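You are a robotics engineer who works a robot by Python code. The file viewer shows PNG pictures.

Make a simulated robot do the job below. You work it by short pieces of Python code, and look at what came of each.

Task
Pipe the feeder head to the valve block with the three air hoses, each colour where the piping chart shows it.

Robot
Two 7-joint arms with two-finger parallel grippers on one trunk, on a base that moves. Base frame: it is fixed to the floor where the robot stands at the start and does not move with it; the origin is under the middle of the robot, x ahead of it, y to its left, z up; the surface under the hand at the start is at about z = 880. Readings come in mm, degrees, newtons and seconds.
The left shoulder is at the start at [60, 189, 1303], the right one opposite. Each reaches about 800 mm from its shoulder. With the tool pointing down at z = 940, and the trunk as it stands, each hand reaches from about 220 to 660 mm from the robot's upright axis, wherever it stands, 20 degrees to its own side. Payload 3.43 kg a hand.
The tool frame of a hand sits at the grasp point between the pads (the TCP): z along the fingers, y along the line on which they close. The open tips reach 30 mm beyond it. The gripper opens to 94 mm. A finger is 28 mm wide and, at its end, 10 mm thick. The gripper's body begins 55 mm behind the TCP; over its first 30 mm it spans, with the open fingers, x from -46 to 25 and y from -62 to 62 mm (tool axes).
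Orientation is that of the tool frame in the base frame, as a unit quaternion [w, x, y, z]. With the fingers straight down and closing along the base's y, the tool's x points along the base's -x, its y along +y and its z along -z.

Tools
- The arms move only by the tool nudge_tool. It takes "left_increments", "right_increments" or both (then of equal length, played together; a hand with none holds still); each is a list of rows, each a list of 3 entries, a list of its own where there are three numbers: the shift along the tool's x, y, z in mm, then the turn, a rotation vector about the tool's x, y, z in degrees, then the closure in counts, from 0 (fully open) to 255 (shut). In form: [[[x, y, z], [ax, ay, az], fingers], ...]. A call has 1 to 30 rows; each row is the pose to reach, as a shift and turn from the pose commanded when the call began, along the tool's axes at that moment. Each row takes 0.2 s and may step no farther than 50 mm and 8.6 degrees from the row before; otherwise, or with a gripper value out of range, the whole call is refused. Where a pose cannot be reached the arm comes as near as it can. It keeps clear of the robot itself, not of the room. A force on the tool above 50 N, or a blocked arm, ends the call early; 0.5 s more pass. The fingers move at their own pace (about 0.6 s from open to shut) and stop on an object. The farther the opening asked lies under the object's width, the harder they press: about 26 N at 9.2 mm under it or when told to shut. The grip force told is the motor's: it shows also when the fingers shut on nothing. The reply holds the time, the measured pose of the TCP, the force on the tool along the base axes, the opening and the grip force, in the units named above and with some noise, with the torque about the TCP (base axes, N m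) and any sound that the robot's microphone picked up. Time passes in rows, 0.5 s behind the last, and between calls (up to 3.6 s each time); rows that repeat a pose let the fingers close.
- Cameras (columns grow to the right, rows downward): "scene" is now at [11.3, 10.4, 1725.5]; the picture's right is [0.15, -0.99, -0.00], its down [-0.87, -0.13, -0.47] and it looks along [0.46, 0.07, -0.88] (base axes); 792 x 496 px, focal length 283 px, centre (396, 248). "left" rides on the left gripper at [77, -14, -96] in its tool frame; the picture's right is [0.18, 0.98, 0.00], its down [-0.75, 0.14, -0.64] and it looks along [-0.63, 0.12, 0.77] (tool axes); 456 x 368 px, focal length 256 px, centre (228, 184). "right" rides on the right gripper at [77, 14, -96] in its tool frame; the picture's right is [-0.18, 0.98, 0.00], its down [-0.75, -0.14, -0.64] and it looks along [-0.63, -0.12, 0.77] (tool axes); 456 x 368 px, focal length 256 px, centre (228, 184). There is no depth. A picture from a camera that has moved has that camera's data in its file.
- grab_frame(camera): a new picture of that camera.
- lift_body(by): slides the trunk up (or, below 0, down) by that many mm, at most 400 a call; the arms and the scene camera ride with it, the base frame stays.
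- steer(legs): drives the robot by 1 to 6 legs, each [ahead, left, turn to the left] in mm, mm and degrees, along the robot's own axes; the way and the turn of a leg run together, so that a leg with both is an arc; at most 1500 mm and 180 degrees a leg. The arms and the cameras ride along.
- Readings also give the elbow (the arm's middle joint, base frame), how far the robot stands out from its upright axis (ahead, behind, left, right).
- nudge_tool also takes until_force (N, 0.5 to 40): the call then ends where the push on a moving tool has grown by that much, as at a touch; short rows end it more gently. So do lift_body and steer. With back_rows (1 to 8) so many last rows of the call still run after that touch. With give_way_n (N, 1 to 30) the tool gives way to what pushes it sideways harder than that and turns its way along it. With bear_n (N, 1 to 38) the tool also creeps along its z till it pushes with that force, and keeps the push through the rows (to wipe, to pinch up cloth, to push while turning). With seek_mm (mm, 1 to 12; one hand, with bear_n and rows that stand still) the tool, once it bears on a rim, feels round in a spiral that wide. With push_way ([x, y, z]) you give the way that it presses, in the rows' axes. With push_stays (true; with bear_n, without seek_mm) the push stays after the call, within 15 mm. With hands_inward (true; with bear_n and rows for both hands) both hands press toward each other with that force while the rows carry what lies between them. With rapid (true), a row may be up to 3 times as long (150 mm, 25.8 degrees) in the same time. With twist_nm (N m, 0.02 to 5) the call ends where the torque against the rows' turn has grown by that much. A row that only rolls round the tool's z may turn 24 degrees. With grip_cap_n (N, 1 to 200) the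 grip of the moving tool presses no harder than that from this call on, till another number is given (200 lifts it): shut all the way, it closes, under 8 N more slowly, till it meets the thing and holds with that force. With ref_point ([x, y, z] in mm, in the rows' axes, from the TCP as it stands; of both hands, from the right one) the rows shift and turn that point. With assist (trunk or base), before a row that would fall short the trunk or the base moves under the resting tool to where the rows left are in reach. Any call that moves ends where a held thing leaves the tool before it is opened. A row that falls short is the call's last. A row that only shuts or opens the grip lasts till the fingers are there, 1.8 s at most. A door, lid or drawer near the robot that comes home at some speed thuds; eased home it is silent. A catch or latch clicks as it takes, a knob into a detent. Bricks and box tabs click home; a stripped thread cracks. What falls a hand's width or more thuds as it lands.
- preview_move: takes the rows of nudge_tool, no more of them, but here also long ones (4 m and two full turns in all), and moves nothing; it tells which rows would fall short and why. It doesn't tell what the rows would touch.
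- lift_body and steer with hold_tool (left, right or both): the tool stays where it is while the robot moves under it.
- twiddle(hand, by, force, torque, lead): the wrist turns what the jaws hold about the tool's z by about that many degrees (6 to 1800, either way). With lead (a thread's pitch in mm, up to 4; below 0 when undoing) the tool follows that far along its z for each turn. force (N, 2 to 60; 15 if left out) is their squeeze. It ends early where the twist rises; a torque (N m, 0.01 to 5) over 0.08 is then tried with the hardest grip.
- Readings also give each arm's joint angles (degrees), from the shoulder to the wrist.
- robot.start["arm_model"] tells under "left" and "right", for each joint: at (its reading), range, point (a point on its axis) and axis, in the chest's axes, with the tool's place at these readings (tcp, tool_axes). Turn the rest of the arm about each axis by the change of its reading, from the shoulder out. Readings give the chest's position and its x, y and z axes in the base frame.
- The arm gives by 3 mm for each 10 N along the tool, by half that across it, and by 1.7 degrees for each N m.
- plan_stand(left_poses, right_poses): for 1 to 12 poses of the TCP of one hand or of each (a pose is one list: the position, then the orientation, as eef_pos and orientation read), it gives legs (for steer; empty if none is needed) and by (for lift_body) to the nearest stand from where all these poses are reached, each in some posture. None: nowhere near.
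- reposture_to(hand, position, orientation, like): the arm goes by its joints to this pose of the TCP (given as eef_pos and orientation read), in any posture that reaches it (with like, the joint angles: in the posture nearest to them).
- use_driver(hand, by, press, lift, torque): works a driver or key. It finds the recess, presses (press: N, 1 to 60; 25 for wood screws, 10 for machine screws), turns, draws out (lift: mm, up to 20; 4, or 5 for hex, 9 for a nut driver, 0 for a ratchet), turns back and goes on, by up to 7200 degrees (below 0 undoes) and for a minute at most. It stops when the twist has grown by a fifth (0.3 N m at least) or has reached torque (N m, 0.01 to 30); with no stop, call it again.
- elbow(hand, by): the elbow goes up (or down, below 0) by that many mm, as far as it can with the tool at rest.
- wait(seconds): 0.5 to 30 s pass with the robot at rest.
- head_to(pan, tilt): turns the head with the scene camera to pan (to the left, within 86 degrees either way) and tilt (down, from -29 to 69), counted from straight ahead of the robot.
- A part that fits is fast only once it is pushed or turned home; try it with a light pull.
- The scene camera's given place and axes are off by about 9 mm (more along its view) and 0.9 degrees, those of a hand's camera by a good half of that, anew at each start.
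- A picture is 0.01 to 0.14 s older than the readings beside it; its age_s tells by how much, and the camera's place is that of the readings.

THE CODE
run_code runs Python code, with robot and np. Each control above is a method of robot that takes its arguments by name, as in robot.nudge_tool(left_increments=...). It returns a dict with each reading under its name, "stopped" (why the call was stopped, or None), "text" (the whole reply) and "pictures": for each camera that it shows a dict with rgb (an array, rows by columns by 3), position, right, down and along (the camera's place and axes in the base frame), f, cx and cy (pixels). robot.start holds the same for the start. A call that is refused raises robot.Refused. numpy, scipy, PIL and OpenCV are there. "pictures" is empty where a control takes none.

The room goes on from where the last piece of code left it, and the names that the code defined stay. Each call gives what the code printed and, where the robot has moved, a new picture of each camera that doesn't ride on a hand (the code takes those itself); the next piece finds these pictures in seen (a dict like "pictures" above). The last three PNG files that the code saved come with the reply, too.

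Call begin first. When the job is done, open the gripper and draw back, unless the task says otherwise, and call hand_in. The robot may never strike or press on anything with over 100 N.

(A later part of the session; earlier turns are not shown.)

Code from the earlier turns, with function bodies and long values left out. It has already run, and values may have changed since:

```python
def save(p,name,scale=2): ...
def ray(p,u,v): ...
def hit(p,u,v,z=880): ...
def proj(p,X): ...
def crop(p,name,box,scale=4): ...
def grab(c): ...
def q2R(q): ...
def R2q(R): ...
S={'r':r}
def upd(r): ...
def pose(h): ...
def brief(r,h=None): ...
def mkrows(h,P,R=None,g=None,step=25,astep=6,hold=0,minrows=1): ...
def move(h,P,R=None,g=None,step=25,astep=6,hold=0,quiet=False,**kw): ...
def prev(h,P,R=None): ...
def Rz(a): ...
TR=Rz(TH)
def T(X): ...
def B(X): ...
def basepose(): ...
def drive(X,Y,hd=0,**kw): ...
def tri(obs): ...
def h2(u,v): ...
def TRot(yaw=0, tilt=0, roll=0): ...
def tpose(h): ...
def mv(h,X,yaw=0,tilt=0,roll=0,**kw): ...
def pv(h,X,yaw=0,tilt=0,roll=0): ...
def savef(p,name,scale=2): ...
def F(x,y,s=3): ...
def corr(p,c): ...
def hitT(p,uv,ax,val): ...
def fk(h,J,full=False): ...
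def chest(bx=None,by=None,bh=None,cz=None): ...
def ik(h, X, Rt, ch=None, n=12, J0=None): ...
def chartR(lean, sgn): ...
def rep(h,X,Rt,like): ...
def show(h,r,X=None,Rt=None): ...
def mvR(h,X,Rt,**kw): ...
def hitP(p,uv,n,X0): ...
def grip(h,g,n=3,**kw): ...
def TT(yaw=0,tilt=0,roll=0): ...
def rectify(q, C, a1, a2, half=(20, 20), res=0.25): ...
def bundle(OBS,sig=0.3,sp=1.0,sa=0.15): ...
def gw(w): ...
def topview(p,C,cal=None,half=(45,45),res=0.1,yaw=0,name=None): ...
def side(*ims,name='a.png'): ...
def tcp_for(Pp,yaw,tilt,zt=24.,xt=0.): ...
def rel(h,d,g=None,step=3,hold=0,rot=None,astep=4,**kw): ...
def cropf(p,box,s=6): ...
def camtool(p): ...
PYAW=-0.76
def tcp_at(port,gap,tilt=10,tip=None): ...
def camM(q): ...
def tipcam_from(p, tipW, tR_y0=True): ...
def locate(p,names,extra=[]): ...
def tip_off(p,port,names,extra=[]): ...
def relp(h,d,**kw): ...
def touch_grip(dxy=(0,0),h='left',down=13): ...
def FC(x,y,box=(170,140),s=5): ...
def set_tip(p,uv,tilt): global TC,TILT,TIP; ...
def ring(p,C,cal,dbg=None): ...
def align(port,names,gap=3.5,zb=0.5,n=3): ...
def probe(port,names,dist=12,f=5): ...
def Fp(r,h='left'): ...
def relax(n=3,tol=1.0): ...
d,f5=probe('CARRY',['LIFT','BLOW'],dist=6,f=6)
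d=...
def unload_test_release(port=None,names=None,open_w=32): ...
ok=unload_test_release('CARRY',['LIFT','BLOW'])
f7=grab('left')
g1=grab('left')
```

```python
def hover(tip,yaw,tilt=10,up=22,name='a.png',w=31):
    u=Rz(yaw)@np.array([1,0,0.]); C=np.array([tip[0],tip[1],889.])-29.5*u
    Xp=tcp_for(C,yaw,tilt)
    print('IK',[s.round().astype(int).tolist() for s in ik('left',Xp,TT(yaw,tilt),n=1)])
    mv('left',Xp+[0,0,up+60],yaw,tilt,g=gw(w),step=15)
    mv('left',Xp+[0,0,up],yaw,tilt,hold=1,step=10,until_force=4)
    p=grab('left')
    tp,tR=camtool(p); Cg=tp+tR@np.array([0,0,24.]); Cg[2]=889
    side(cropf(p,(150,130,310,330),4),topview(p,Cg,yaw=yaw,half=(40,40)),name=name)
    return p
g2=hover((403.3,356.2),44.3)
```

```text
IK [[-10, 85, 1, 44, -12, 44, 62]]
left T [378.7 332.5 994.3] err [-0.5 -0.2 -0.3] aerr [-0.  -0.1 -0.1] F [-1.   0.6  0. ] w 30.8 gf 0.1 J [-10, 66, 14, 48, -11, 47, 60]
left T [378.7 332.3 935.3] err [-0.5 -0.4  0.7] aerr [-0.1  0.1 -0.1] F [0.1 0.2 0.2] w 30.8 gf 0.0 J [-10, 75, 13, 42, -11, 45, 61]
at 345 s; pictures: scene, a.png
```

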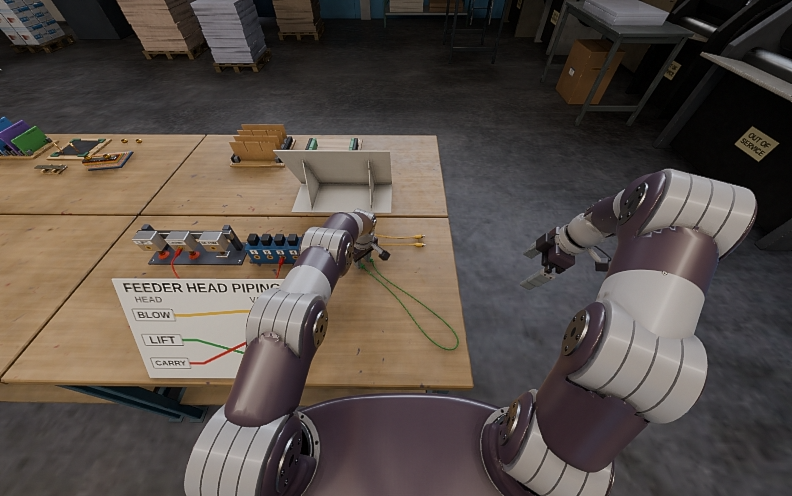

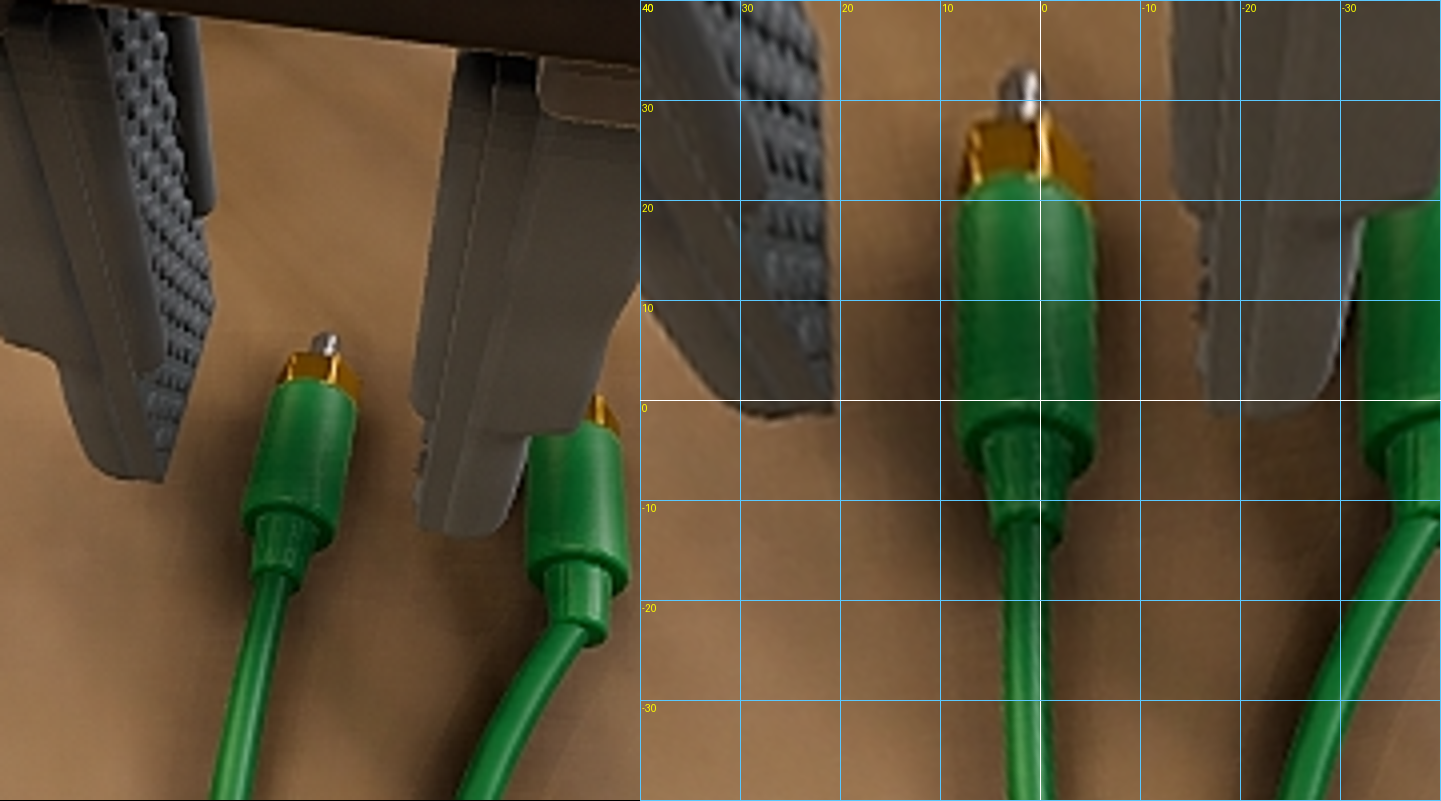

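```python
dd=Rz(44.3)@np.array([3,1.3,0])
g3,g4=touch_grip(dd[:2])
rel('left',[0,0,30],step=4)
g5=grab('left')
side(cropf(g3,(170,140,290,300),5),cropf(g4,(170,140,290,300),5),cropf(g5,(170,140,290,300),5))
```

```text
left T [381.2 335.7 922.2]  F [-0.8 -0.   0.4] M [ 0.01  0.   -0.02] w 30.8 gf 0.1 J [-10, 79, 11, 39, -11, 46, 60]
left T [381.6 334.  911.3]  F [0.1 0.2 0.3] M [-0.01  0.02  0.  ] w 30.8 gf 0.8 J [-10, 81, 10, 37, -11, 46, 61]
STOPPED stopped in row 13 (left hand): the force on the tool changed by as much as was asked; the commanded pose now lies on the row's line, as far along as the tool got
  >> ["stopped in row 13 (left hand): the force on the tool changed by as much as was asked; the commanded pose now lies on the row's line, as far along as the tool got"]
left T [381.6 334.  911.3]  F [-0.5 -0.2  0.4] M [-0.    0.01  0.01] w 30.8 gf 0.6 J [-10, 81, 10, 37, -11, 46, 61]
elbow [ 125.  347. 1261.]
left T [381.7 335.3 912.8]  F [0.2 0.4 0.2] M [0.02 0.01 0.01] w 17.6 gf 0.1 J [-10, 81, 10, 37, -11, 46, 61]
left T [380.7 334.8 912.2]  F [-0.1  0.1  0.2] M [0.02 0.01 0.01] w 13.1 gf 26.3 J [-10, 81, 10, 38, -11, 46, 61]
left T [382.5 336.  942.9]  F [-0.7  0.7 -1.3] M [-0.    0.01 -0.01] w 13.1 gf 25.7 J [-10, 75, 12, 41, -11, 46, 60]
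at 355 s; pictures: scene, a.png
```

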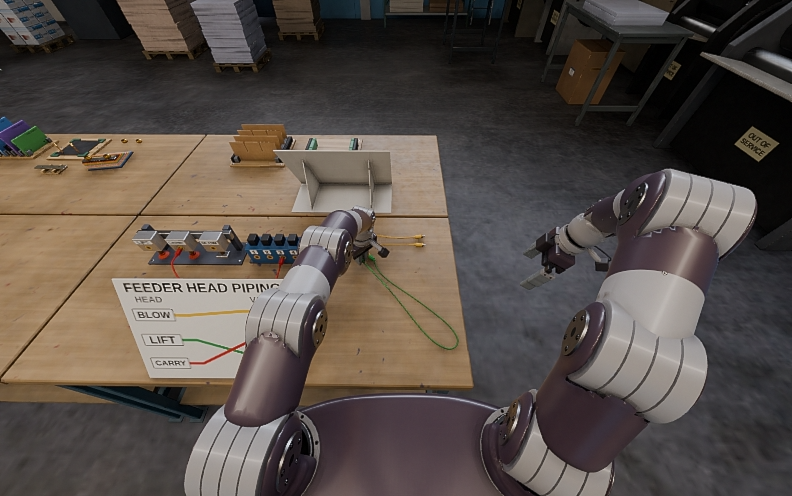

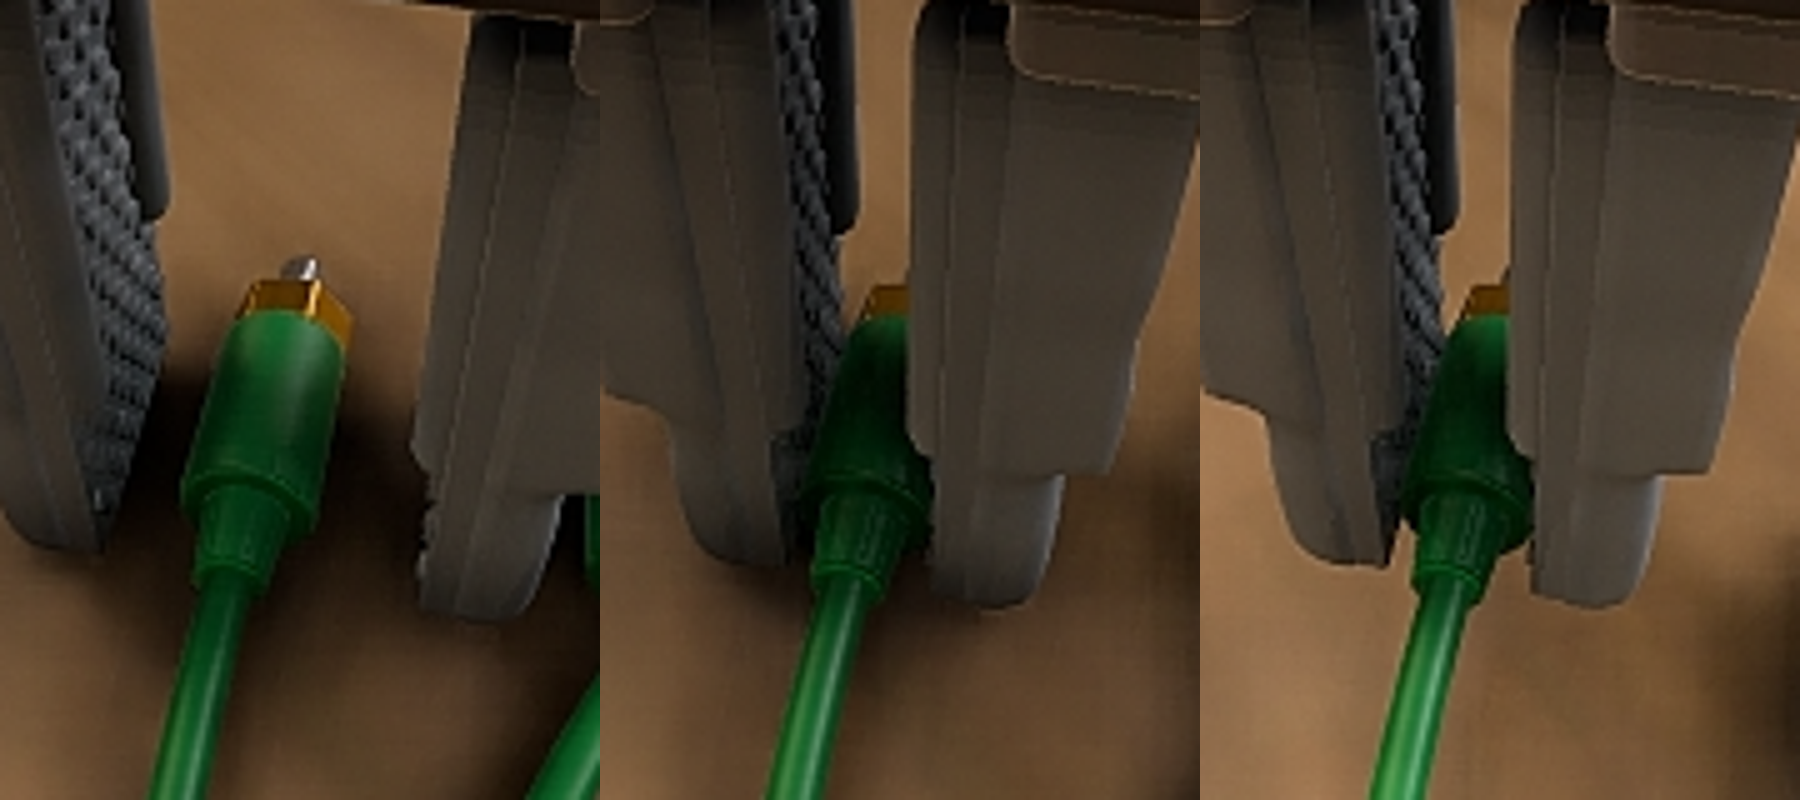

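```python
set_tip(g3,FC(303,265),10)
r=mv('left',[350,400,1030],30,10,step=10,astep=3,until_force=4)
if not r['stopped']: r=mv('left',[335,564,1020],PYAW,10,step=10,astep=3,until_force=4)
if not r['stopped']: r=mv('left',tcp_at('V4',12,10),PYAW,10,step=6,until_force=3)
g6=grab('left'); d,q=tip_off(g6,'V4',['V1','V2','V5'])
savef(g6,'a.png',3)
side(cropf(g5,(170,140,290,300)),cropf(g6,(170,140,290,300)),name='b.png')
```

```text
tool z 912.4 expected 911.6 tip [401.6 356.1 889.6] TIP [-26.8   0.   27.8] TC [ -4.3  -5.8 153.1]
left T [ 348.2  400.7 1029.6] err [-1.8  0.7 -0.4] aerr [ 0.3 -0.2  0.2] F [-0.5 -0.2 -0.7] w 13.1 gf 26.0 J [-2, 50, 21, 63, -9, 37, 39]
left T [ 333.8  563.3 1019.9] err [-1.2 -0.7 -0.1] aerr [-0.4  0.3 -0.2] F [ 0.2 -0.3 -0.3] w 13.0 gf 25.8 J [18, 54, 19, 60, 6, 38, -24]
left T [349.8 565.1 950. ] err [ 2.7  0.6 -0.6] aerr [ 0.1 -0.1 -0.1] F [ 0.1 -0.9 -0.1] w 13.0 gf 26.2 J [18, 66, 17, 51, 6, 36, -24]
 ring V1 [ 0.6 -0.4] [ 9.7 10. ]
 ring V2 [ 0.4 -0.2] [ 9.9 10.1]
 ring V5 [0.7 0.2] [10.2 10.5]
 shift [ 0.33  0.54 -0.24 -0.07  0.    0.09] res [ 0.04 -0.05 -0.05 -0.03  0.01  0.07]
 tip [380.4 562.7 928.8] to port (in, left, up) [ 9.8  1.3 -0.9]
at 370 s; pictures: scene, a.png, b.png
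```

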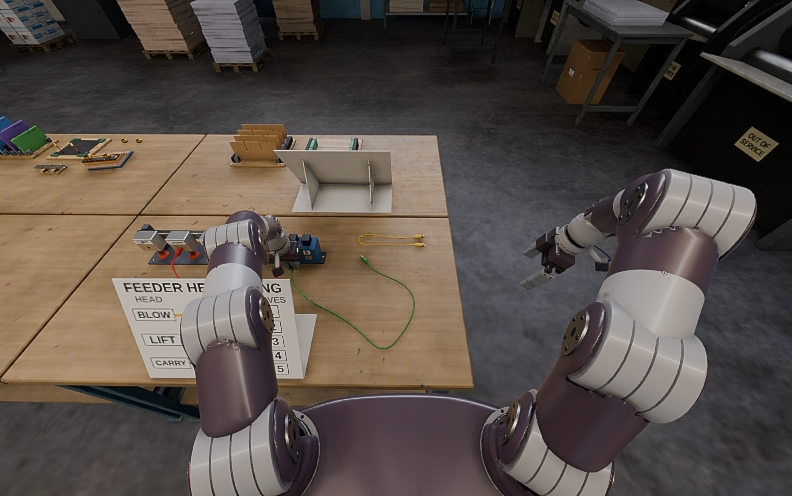

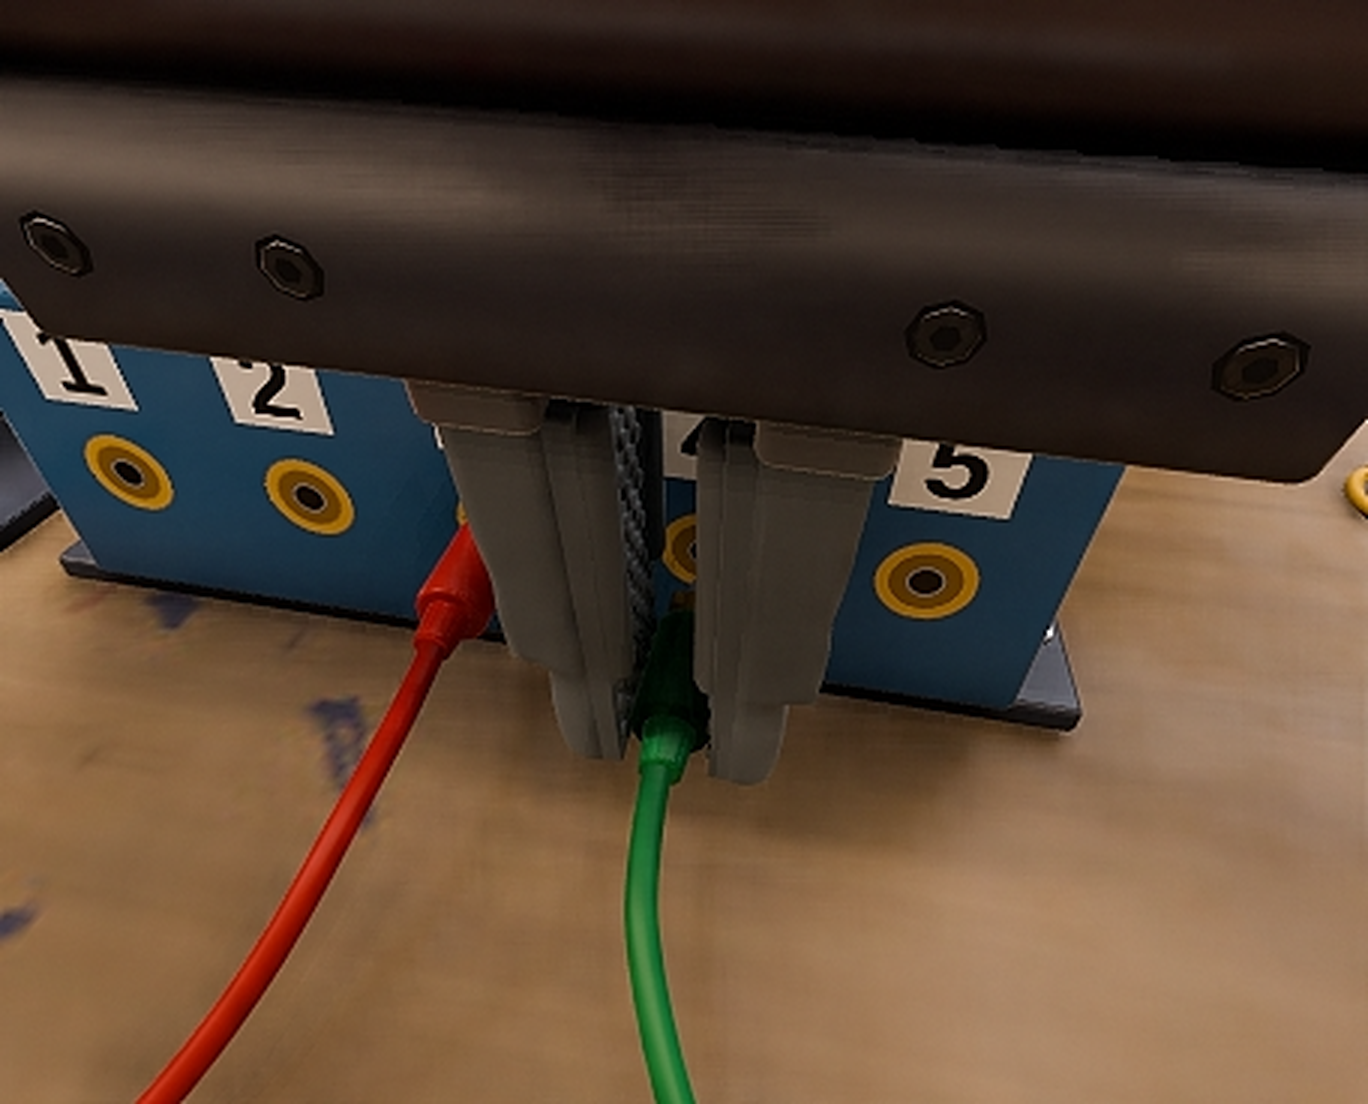

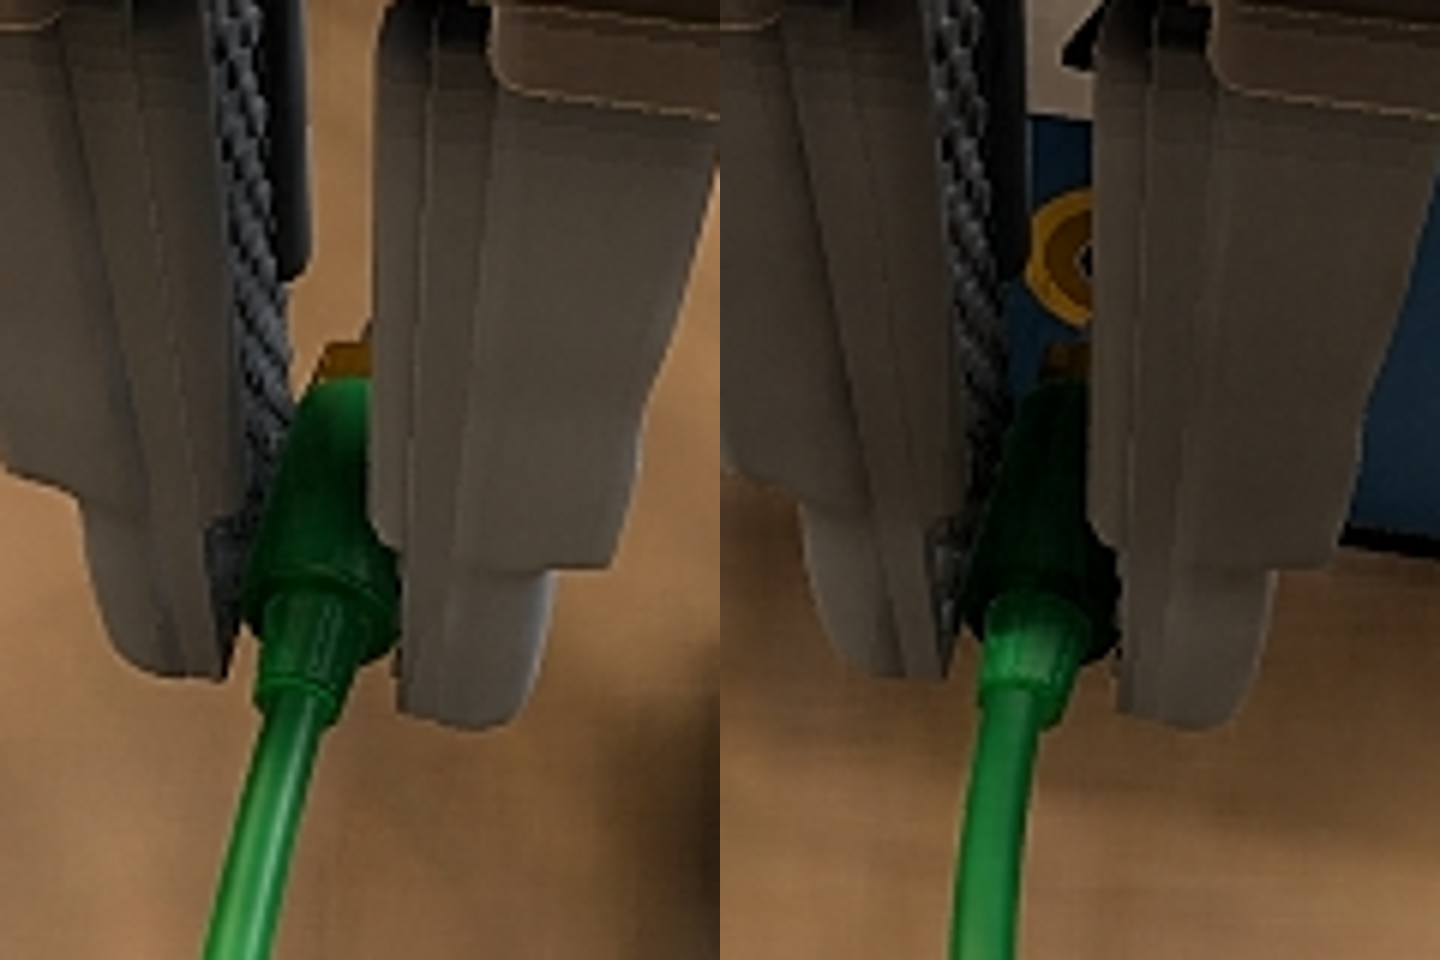

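```python
NM=['V1','V2','V5']
align('V4',NM,zb=0.0)
d,g7=probe('V4',NM)
if d[0]>-3.5:
    relax(); d,g7=probe('V4',NM,dist=6,f=6)
side(cropf(g6,(170,140,290,300)),cropf(g7,(170,140,290,300)))
```

```text
ring V1 [ 0.6 -0.4] [ 9.7 10. ]
 ring V2 [ 0.4 -0.2] [10.  10.1]
 ring V5 [0.7 0.1] [10.2 10.5]
 shift [ 0.34  0.53 -0.26 -0.06  0.    0.09] res [ 0.06 -0.06 -0.07 -0.    0.02  0.06]
 tip [380.5 562.7 928.8] to port (in, left, up) [ 9.8  1.3 -0.9]
left T [354.3 566.  949.6]  F [ 0.4  0.5 -0.5] M [ 0.02 -0.    0.02] w 13.0 gf 25.8 J [18, 68, 16, 49, 5, 37, -23]
 ring V1 [0.  1.4] [ 9.7 10. ]
 ring V2 [-0.2  1.4] [ 9.8 10.1]
 ring V5 [-0.4  1.4] [10.2 10.5]
 shift [-0.24 -0.42  1.47  0.02 -0.03  0.02] res [ 0.07  0.02 -0.06 -0.02 -0.01  0.01]
 tip [386.  563.5 928.6] to port (in, left, up) [ 4.3  0.5 -0.7]
left T [355.7 565.6 948.3]  F [ 0.1 -0.4  0.1] M [-0.02  0.01  0.03] w 13.0 gf 26.3 J [18, 69, 16, 48, 5, 38, -23]
 ring V1 [ 0.4 -0.3] [ 9.7 10. ]
 ring V2 [ 0.2 -0.1] [ 9.8 10.1]
 ring V5 [0.1 0.3] [10.3 10.5]
 shift [ 0.04  0.06  0.13 -0.08 -0.    0.09] res [ 0.05 -0.07 -0.04 -0.    0.    0.06]
 tip [387.2 563.6 928. ] to port (in, left, up) [ 3.   0.3 -0.1]
left T [358.4 566.  949.3]  F [ 0.5  0.7 -0.6] M [-0.02 -0.01  0.01] w 13.0 gf 25.6 J [18, 69, 15, 48, 5, 38, -23]
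STOPPED stopped in row 4 (left hand): the force on the tool changed by as much as was asked; the commanded pose now lies on the row's line, as far along as the tool got
  >> ["stopped in row 4 (left hand): the force on the tool changed by as much as was asked; the commanded pose now lies on the row's line, as far along as the tool got"]
 ring V1 [-0.2 -0.1] [ 9.7 10. ]
 ring V2 [-0.4  0. ] [ 9.9 10.2]
 ring V5 [-0.2  0.3] [10.3 10.5]
 shift [ 0.16 -0.36  0.07 -0.06 -0.    0.07] res [ 0.06 -0.05 -0.08 -0.01  0.01  0.05]
 tip [389.3 564.  928.1] to port (in, left, up) [ 1.  -0.1 -0.2]
left T [358.5 566.  949.1]  F [-0.9 -0.3  1.1] M [-0.06 -0.17 -0.09] w 13.0 gf 26.4 J [18, 69, 15, 48, 5, 38, -23]
left T [358.1 565.4 948.9]  F [-1.1 -0.4  1.3] M [0.01 0.   0.03] w 13.0 gf 26.3 J [18, 70, 15, 47, 5, 38, -23]
left T [358.1 565.4 949.1]  F [-0.3  0.3 -1.5] M [0.01 0.08 0.02] w 13.0 gf 25.9 J [18, 69, 15, 47, 5, 38, -23]
left T [362.3 564.8 949.5]  F [ 0.4  0.6 -1. ] M [ 0.01 -0.01  0.04] w 13.0 gf 26.2 J [18, 70, 15, 46, 5, 39, -23]
STOPPED stopped in row 9 (left hand): the force on the tool changed by as much as was asked; the commanded pose now lies on the row's line, as far along as the tool got
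  >> ["stopped in row 9 (left hand): the force on the tool changed by as much as was asked; the commanded pose now lies on the row's line, as far along as the tool got"]
 ring V1 [ 1.3 -1.5] [ 9.7 10. ]
 ring V2 [ 1.  -1.4] [ 9.9 10.1]
 ring V5 [ 0.7 -1. ] [10.3 10.5]
 shift [-0.18  0.66 -0.9  -0.05  0.02  0.08] res [ 0.03 -0.04 -0.03 -0.02  0.02  0.04]
 tip [393.  563.7 928.1] to port (in, left, up) [-2.7  0.1 -0.3]
at 379 s; pictures: scene, a.png
```

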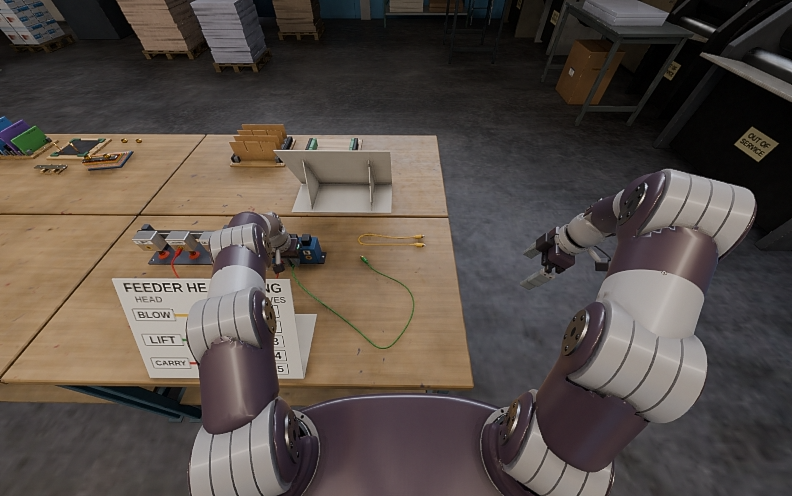

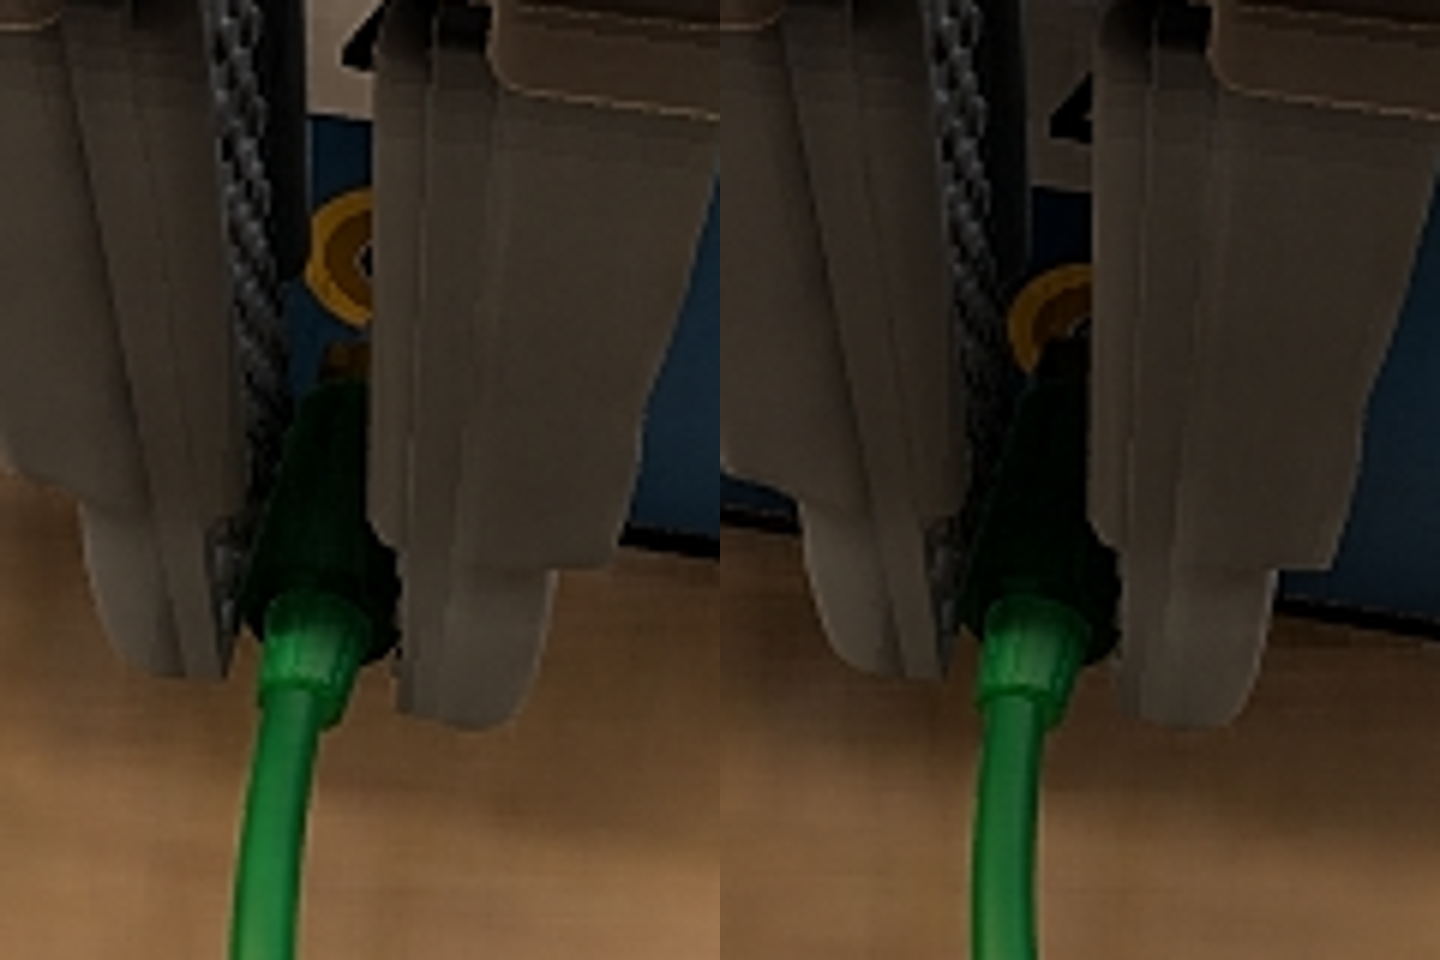

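```python
def home(port,names):
    r=relp('left',[9,0,0],step=0.6,until_force=15,hold=2)
    snap='snap' in r['text']
    p=grab('left'); d,q=tip_off(p,port,names); print('SNAP',snap); return snap,p
snap,g8=home('V4',NM)
if snap:
    ok=unload_test_release('V4',NM,open_w=28)
g9=grab('left'); savef(g9,'a.png',3)
```

```text
left T [366.3 564.6 949.6]  F [-8.3  0.6  1.3] M [0.   0.19 0.01] w 13.0 gf 25.2 J [17, 73, 13, 44, 5, 42, -22]
  >> ['heard: snap']
 ring V1 [0.3 0.1] [ 9.7 10.1]
 ring V2 [0.4 0.2] [ 9.9 10.2]
 ring V5 [1.  0.3] [10.4 10.5]
 shift [ 0.52  0.73 -0.26 -0.   -0.    0.06] res [ 0.05 -0.   -0.07 -0.03  0.03  0.03]
 tip [397.8 563.7 928.2] to port (in, left, up) [-7.5  0.1 -0.4]
SNAP True
left T [366.2 564.5 949.4]  F [-1.5  0.2  0.1] M [0.03 0.04 0.  ] w 13.0 gf 26.1 J [17, 72, 14, 45, 5, 40, -22]
left T [366.2 564.6 949.4]  F [-0.6 -1.6 -0.3] M [-0.04  0.01 -0.04] w 13.0 gf 25.9 J [18, 72, 13, 45, 5, 40, -23]
left T [366.2 564.6 949.4]  F [-0.1 -2.4 -0.2] M [-0.08  0.02 -0.05] w 13.0 gf 26.2 J [18, 72, 13, 45, 5, 40, -23]
left T [366.1 564.5 949.4]  F [ 1.4 -0.9 -0.7] M [-0.03  0.    0.01] w 13.0 gf 25.3 J [17, 72, 14, 45, 5, 40, -23]
left T [366.1 564.5 949.3]  F [ 2.3 -0.2  0.4] M [-0.01 -0.04  0.02] w 13.0 gf 25.9 J [17, 72, 14, 45, 5, 40, -23]
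PULL [ 2.3 -0.2  0.4]
 ring V1 [-0.2  0.3] [ 9.6 10. ]
 ring V2 [-0.4  0.3] [ 9.9 10.2]
 ring V5 [-0.4  0.5] [10.3 10.5]
 shift [ 0.01 -0.41  0.42 -0.02 -0.01  0.04] res [ 0.04  0.   -0.05 -0.03 -0.    0.03]
 tip [397.8 563.7 928.2] to port (in, left, up) [-7.5  0.1 -0.4]
left T [366.1 564.5 949.3]  F [ 2.9 -0.4  0.2] M [-0.03 -0.04  0.02] w 13.0 gf 26.4 J [17, 71, 14, 45, 5, 40, -23]
left T [366.3 564.4 949.2]  F [0.4 0.1 0.1] M [ 0.03 -0.01 -0.04] w 28.0 gf 0.0 J [17, 72, 14, 45, 5, 40, -22]
left T [361.9 564.3 983.6]  F [ 1.  -0.  -0.5] M [-0.04  0.06 -0.04] w 28.0 gf 0.0 J [18, 65, 15, 50, 5, 40, -23]
at 392 s; pictures: scene, a.png
```

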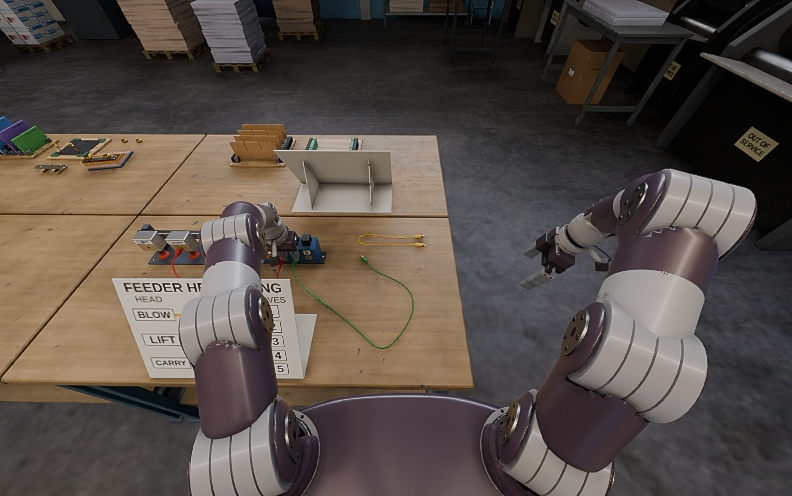

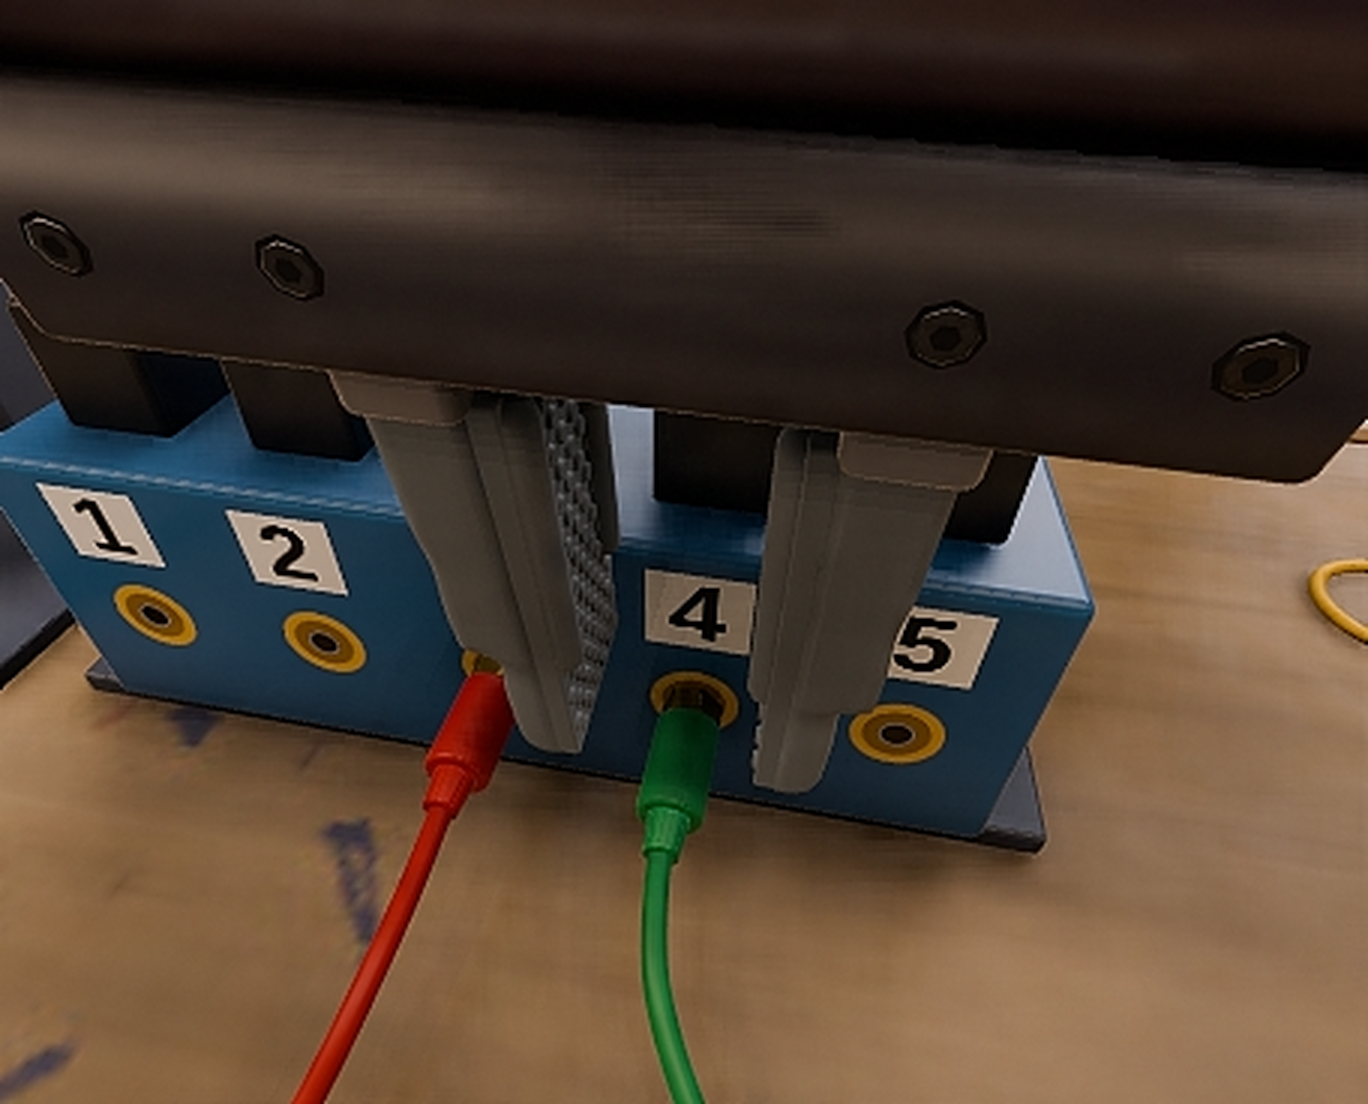

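```python
mv('left',[345,540,1060],0,10)
mv('left',[385,300,1030],35,10,g=gw(60))
h1=grab('left'); savef(h1,'a.png',2)
topview(h1,[410,310,889],half=(50,50),res=0.125,name='b.png')
```

```text
left T [ 344.4  539.7 1060.3] err [-0.6 -0.3  0.3] aerr [-0.1 -0.1  0.3] F [ 0.4 -0.5 -0.1] w 28.0 gf 0.1 J [16, 49, 18, 61, 4, 42, -19]
left T [ 385.8  300.1 1029.5] err [ 0.8  0.1 -0.5] aerr [ 0.3  0.4 -0. ] F [ 0.2 -0.3 -0.2] w 60.0 gf 0.1 J [-13, 65, 11, 46, -10, 52, 53]
at 396 s; pictures: scene, a.png, b.png
```

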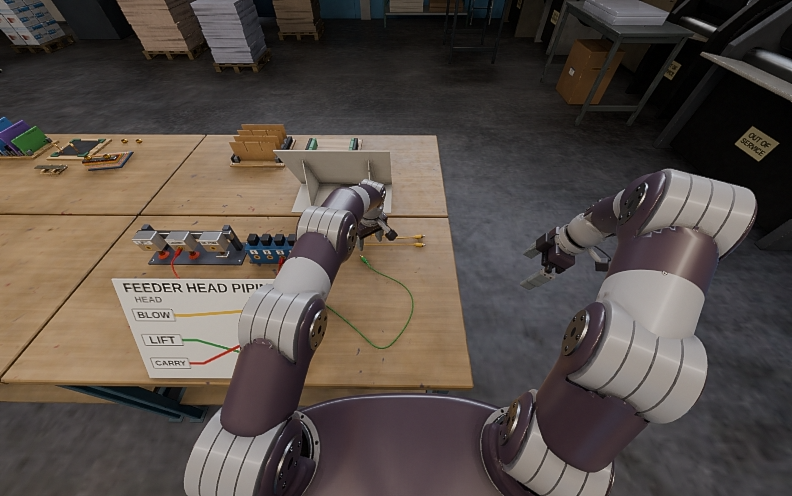

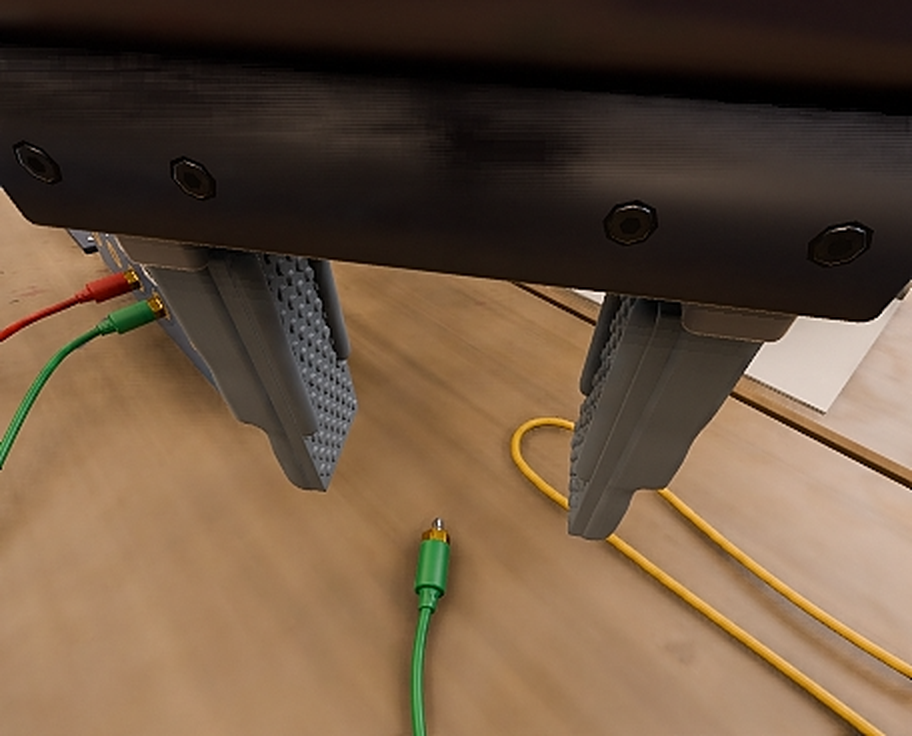

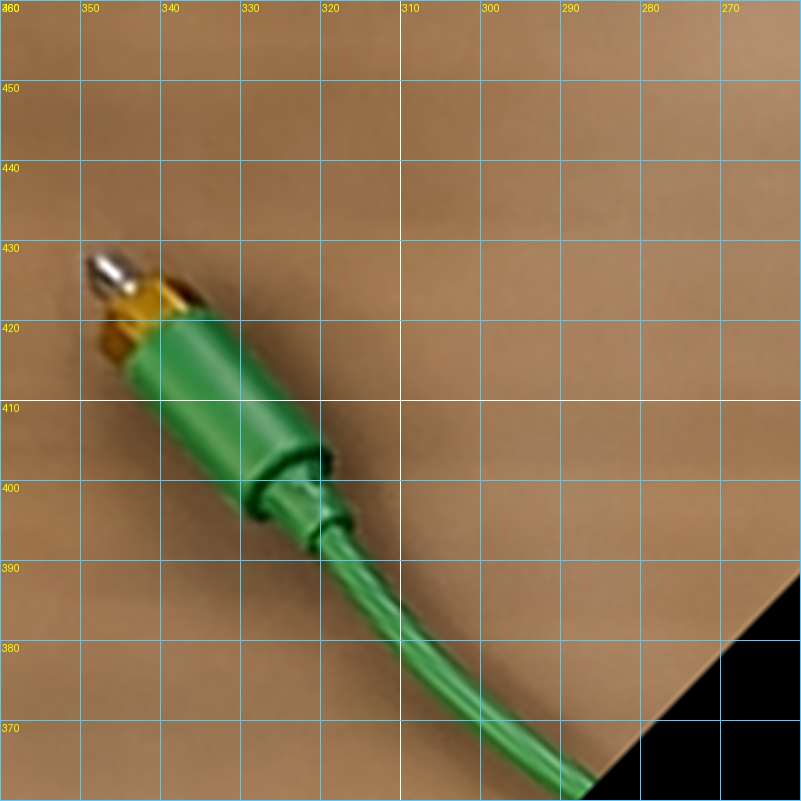

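```python
h2_=hover((429.3,349.2),40)
```

```text
IK [[-10, 101, -12, 30, -9, 55, 54]]
left T [404.5 327.5 994.2] err [ 1.  -0.1 -0.4] aerr [-0.  -0.4 -0.3] F [ 0.2 -0.7 -0.4] w 31.2 gf 0.1 J [-10, 74, 8, 38, -10, 53, 54]
left T [404.2 328.  936.1] err [0.7 0.5 1.5] aerr [-0.3  0.2  0.1] F [-0.1 -0.9  0.5] w 31.2 gf 0.1 J [-10, 86, 4, 30, -9, 54, 54]
at 400 s; pictures: scene, a.png
```

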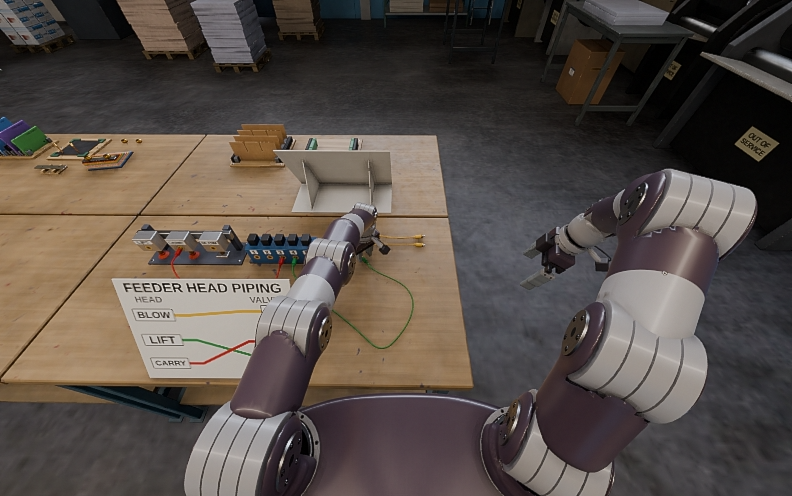

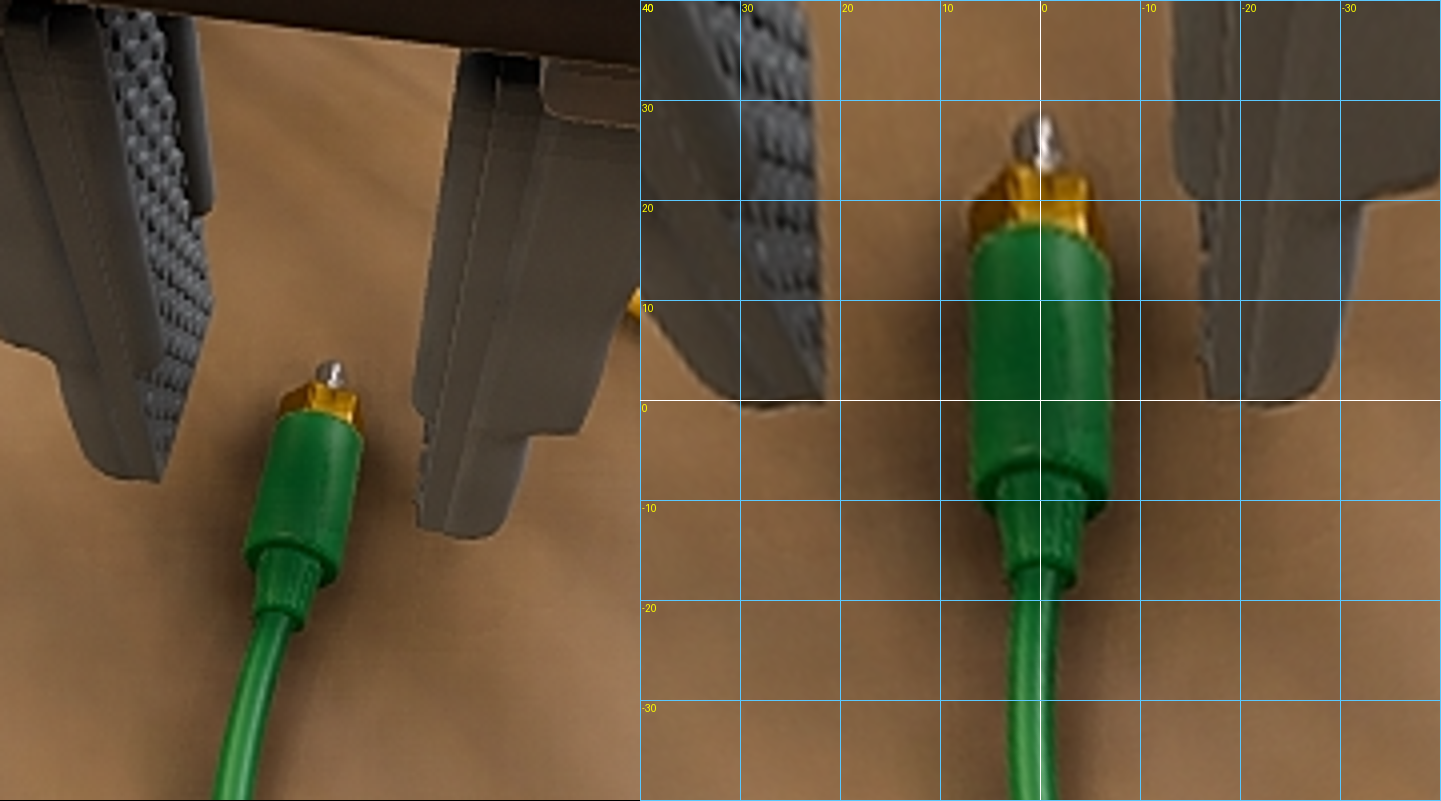

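```python
ax=Rz(40)@np.array([0,-1.,0])
u=Rz(40)@np.array([1,0,0.])
rel('left',-2.0*u,rot=ax*1.5)
p,R=tpose('left'); print('tilt',np.degrees(np.arccos(-R[2,2])))
h3,h4=touch_grip()
rel('left',[0,0,30],step=4)
h5=grab('left')
side(cropf(h3,(170,140,290,300),5),cropf(h4,(170,140,290,300),5),cropf(h5,(170,140,290,300),5))
print('tilt',np.degrees(np.arccos(-camtool(h3)[1][2,2])),np.degrees(np.arccos(-camtool(h4)[1][2,2])))
```

```text
left T [404.  325.1 936.9]  F [-0.6  0.3  0. ] M [-0.01 -0.   -0.06] w 31.2 gf 0.1 J [-10, 83, 7, 32, -11, 50, 56]
tilt 11.112414804614003
left T [402.2 327.1 922.2]  F [-0.6 -0.3  0.7] M [0.01 0.04 0.03] w 31.2 gf 0.0 J [-10, 87, 5, 30, -11, 51, 56]
left T [402.8 326.3 913.2]  F [-0.1 -0.2  0.5] M [0.01 0.07 0.  ] w 31.1 gf 0.3 J [-10, 90, 4, 28, -11, 51, 56]
STOPPED stopped in row 15 (left hand): the force on the tool changed by as much as was asked; the commanded pose now lies on the row's line, as far along as the tool got
  >> ["stopped in row 15 (left hand): the force on the tool changed by as much as was asked; the commanded pose now lies on the row's line, as far along as the tool got"]
left T [402.8 326.2 913.2]  F [0.  0.  0.6] M [0.02 0.01 0.  ] w 31.1 gf 0.5 J [-10, 90, 4, 28, -11, 51, 56]
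elbow [ 123.  345. 1229.]
left T [402.7 326.3 913.1]  F [0.1 0.4 0.8] M [ 0.02  0.01 -0.01] w 18.3 gf 0.1 J [-10, 90, 4, 28, -11, 52, 56]
left T [403.1 326.3 913.2]  F [-0.2 -0.   0.4] M [-0.02  0.    0.02] w 13.0 gf 26.2 J [-10, 90, 4, 28, -11, 51, 56]
left T [402.1 326.4 940.3]  F [ 0.5 -0.3 -1.3] M [-0.01 -0.    0.  ] w 13.0 gf 26.3 J [-10, 82, 7, 33, -11, 50, 57]
tilt 11.015265825353453 11.182098329785816
at 410 s; pictures: scene, a.png
```

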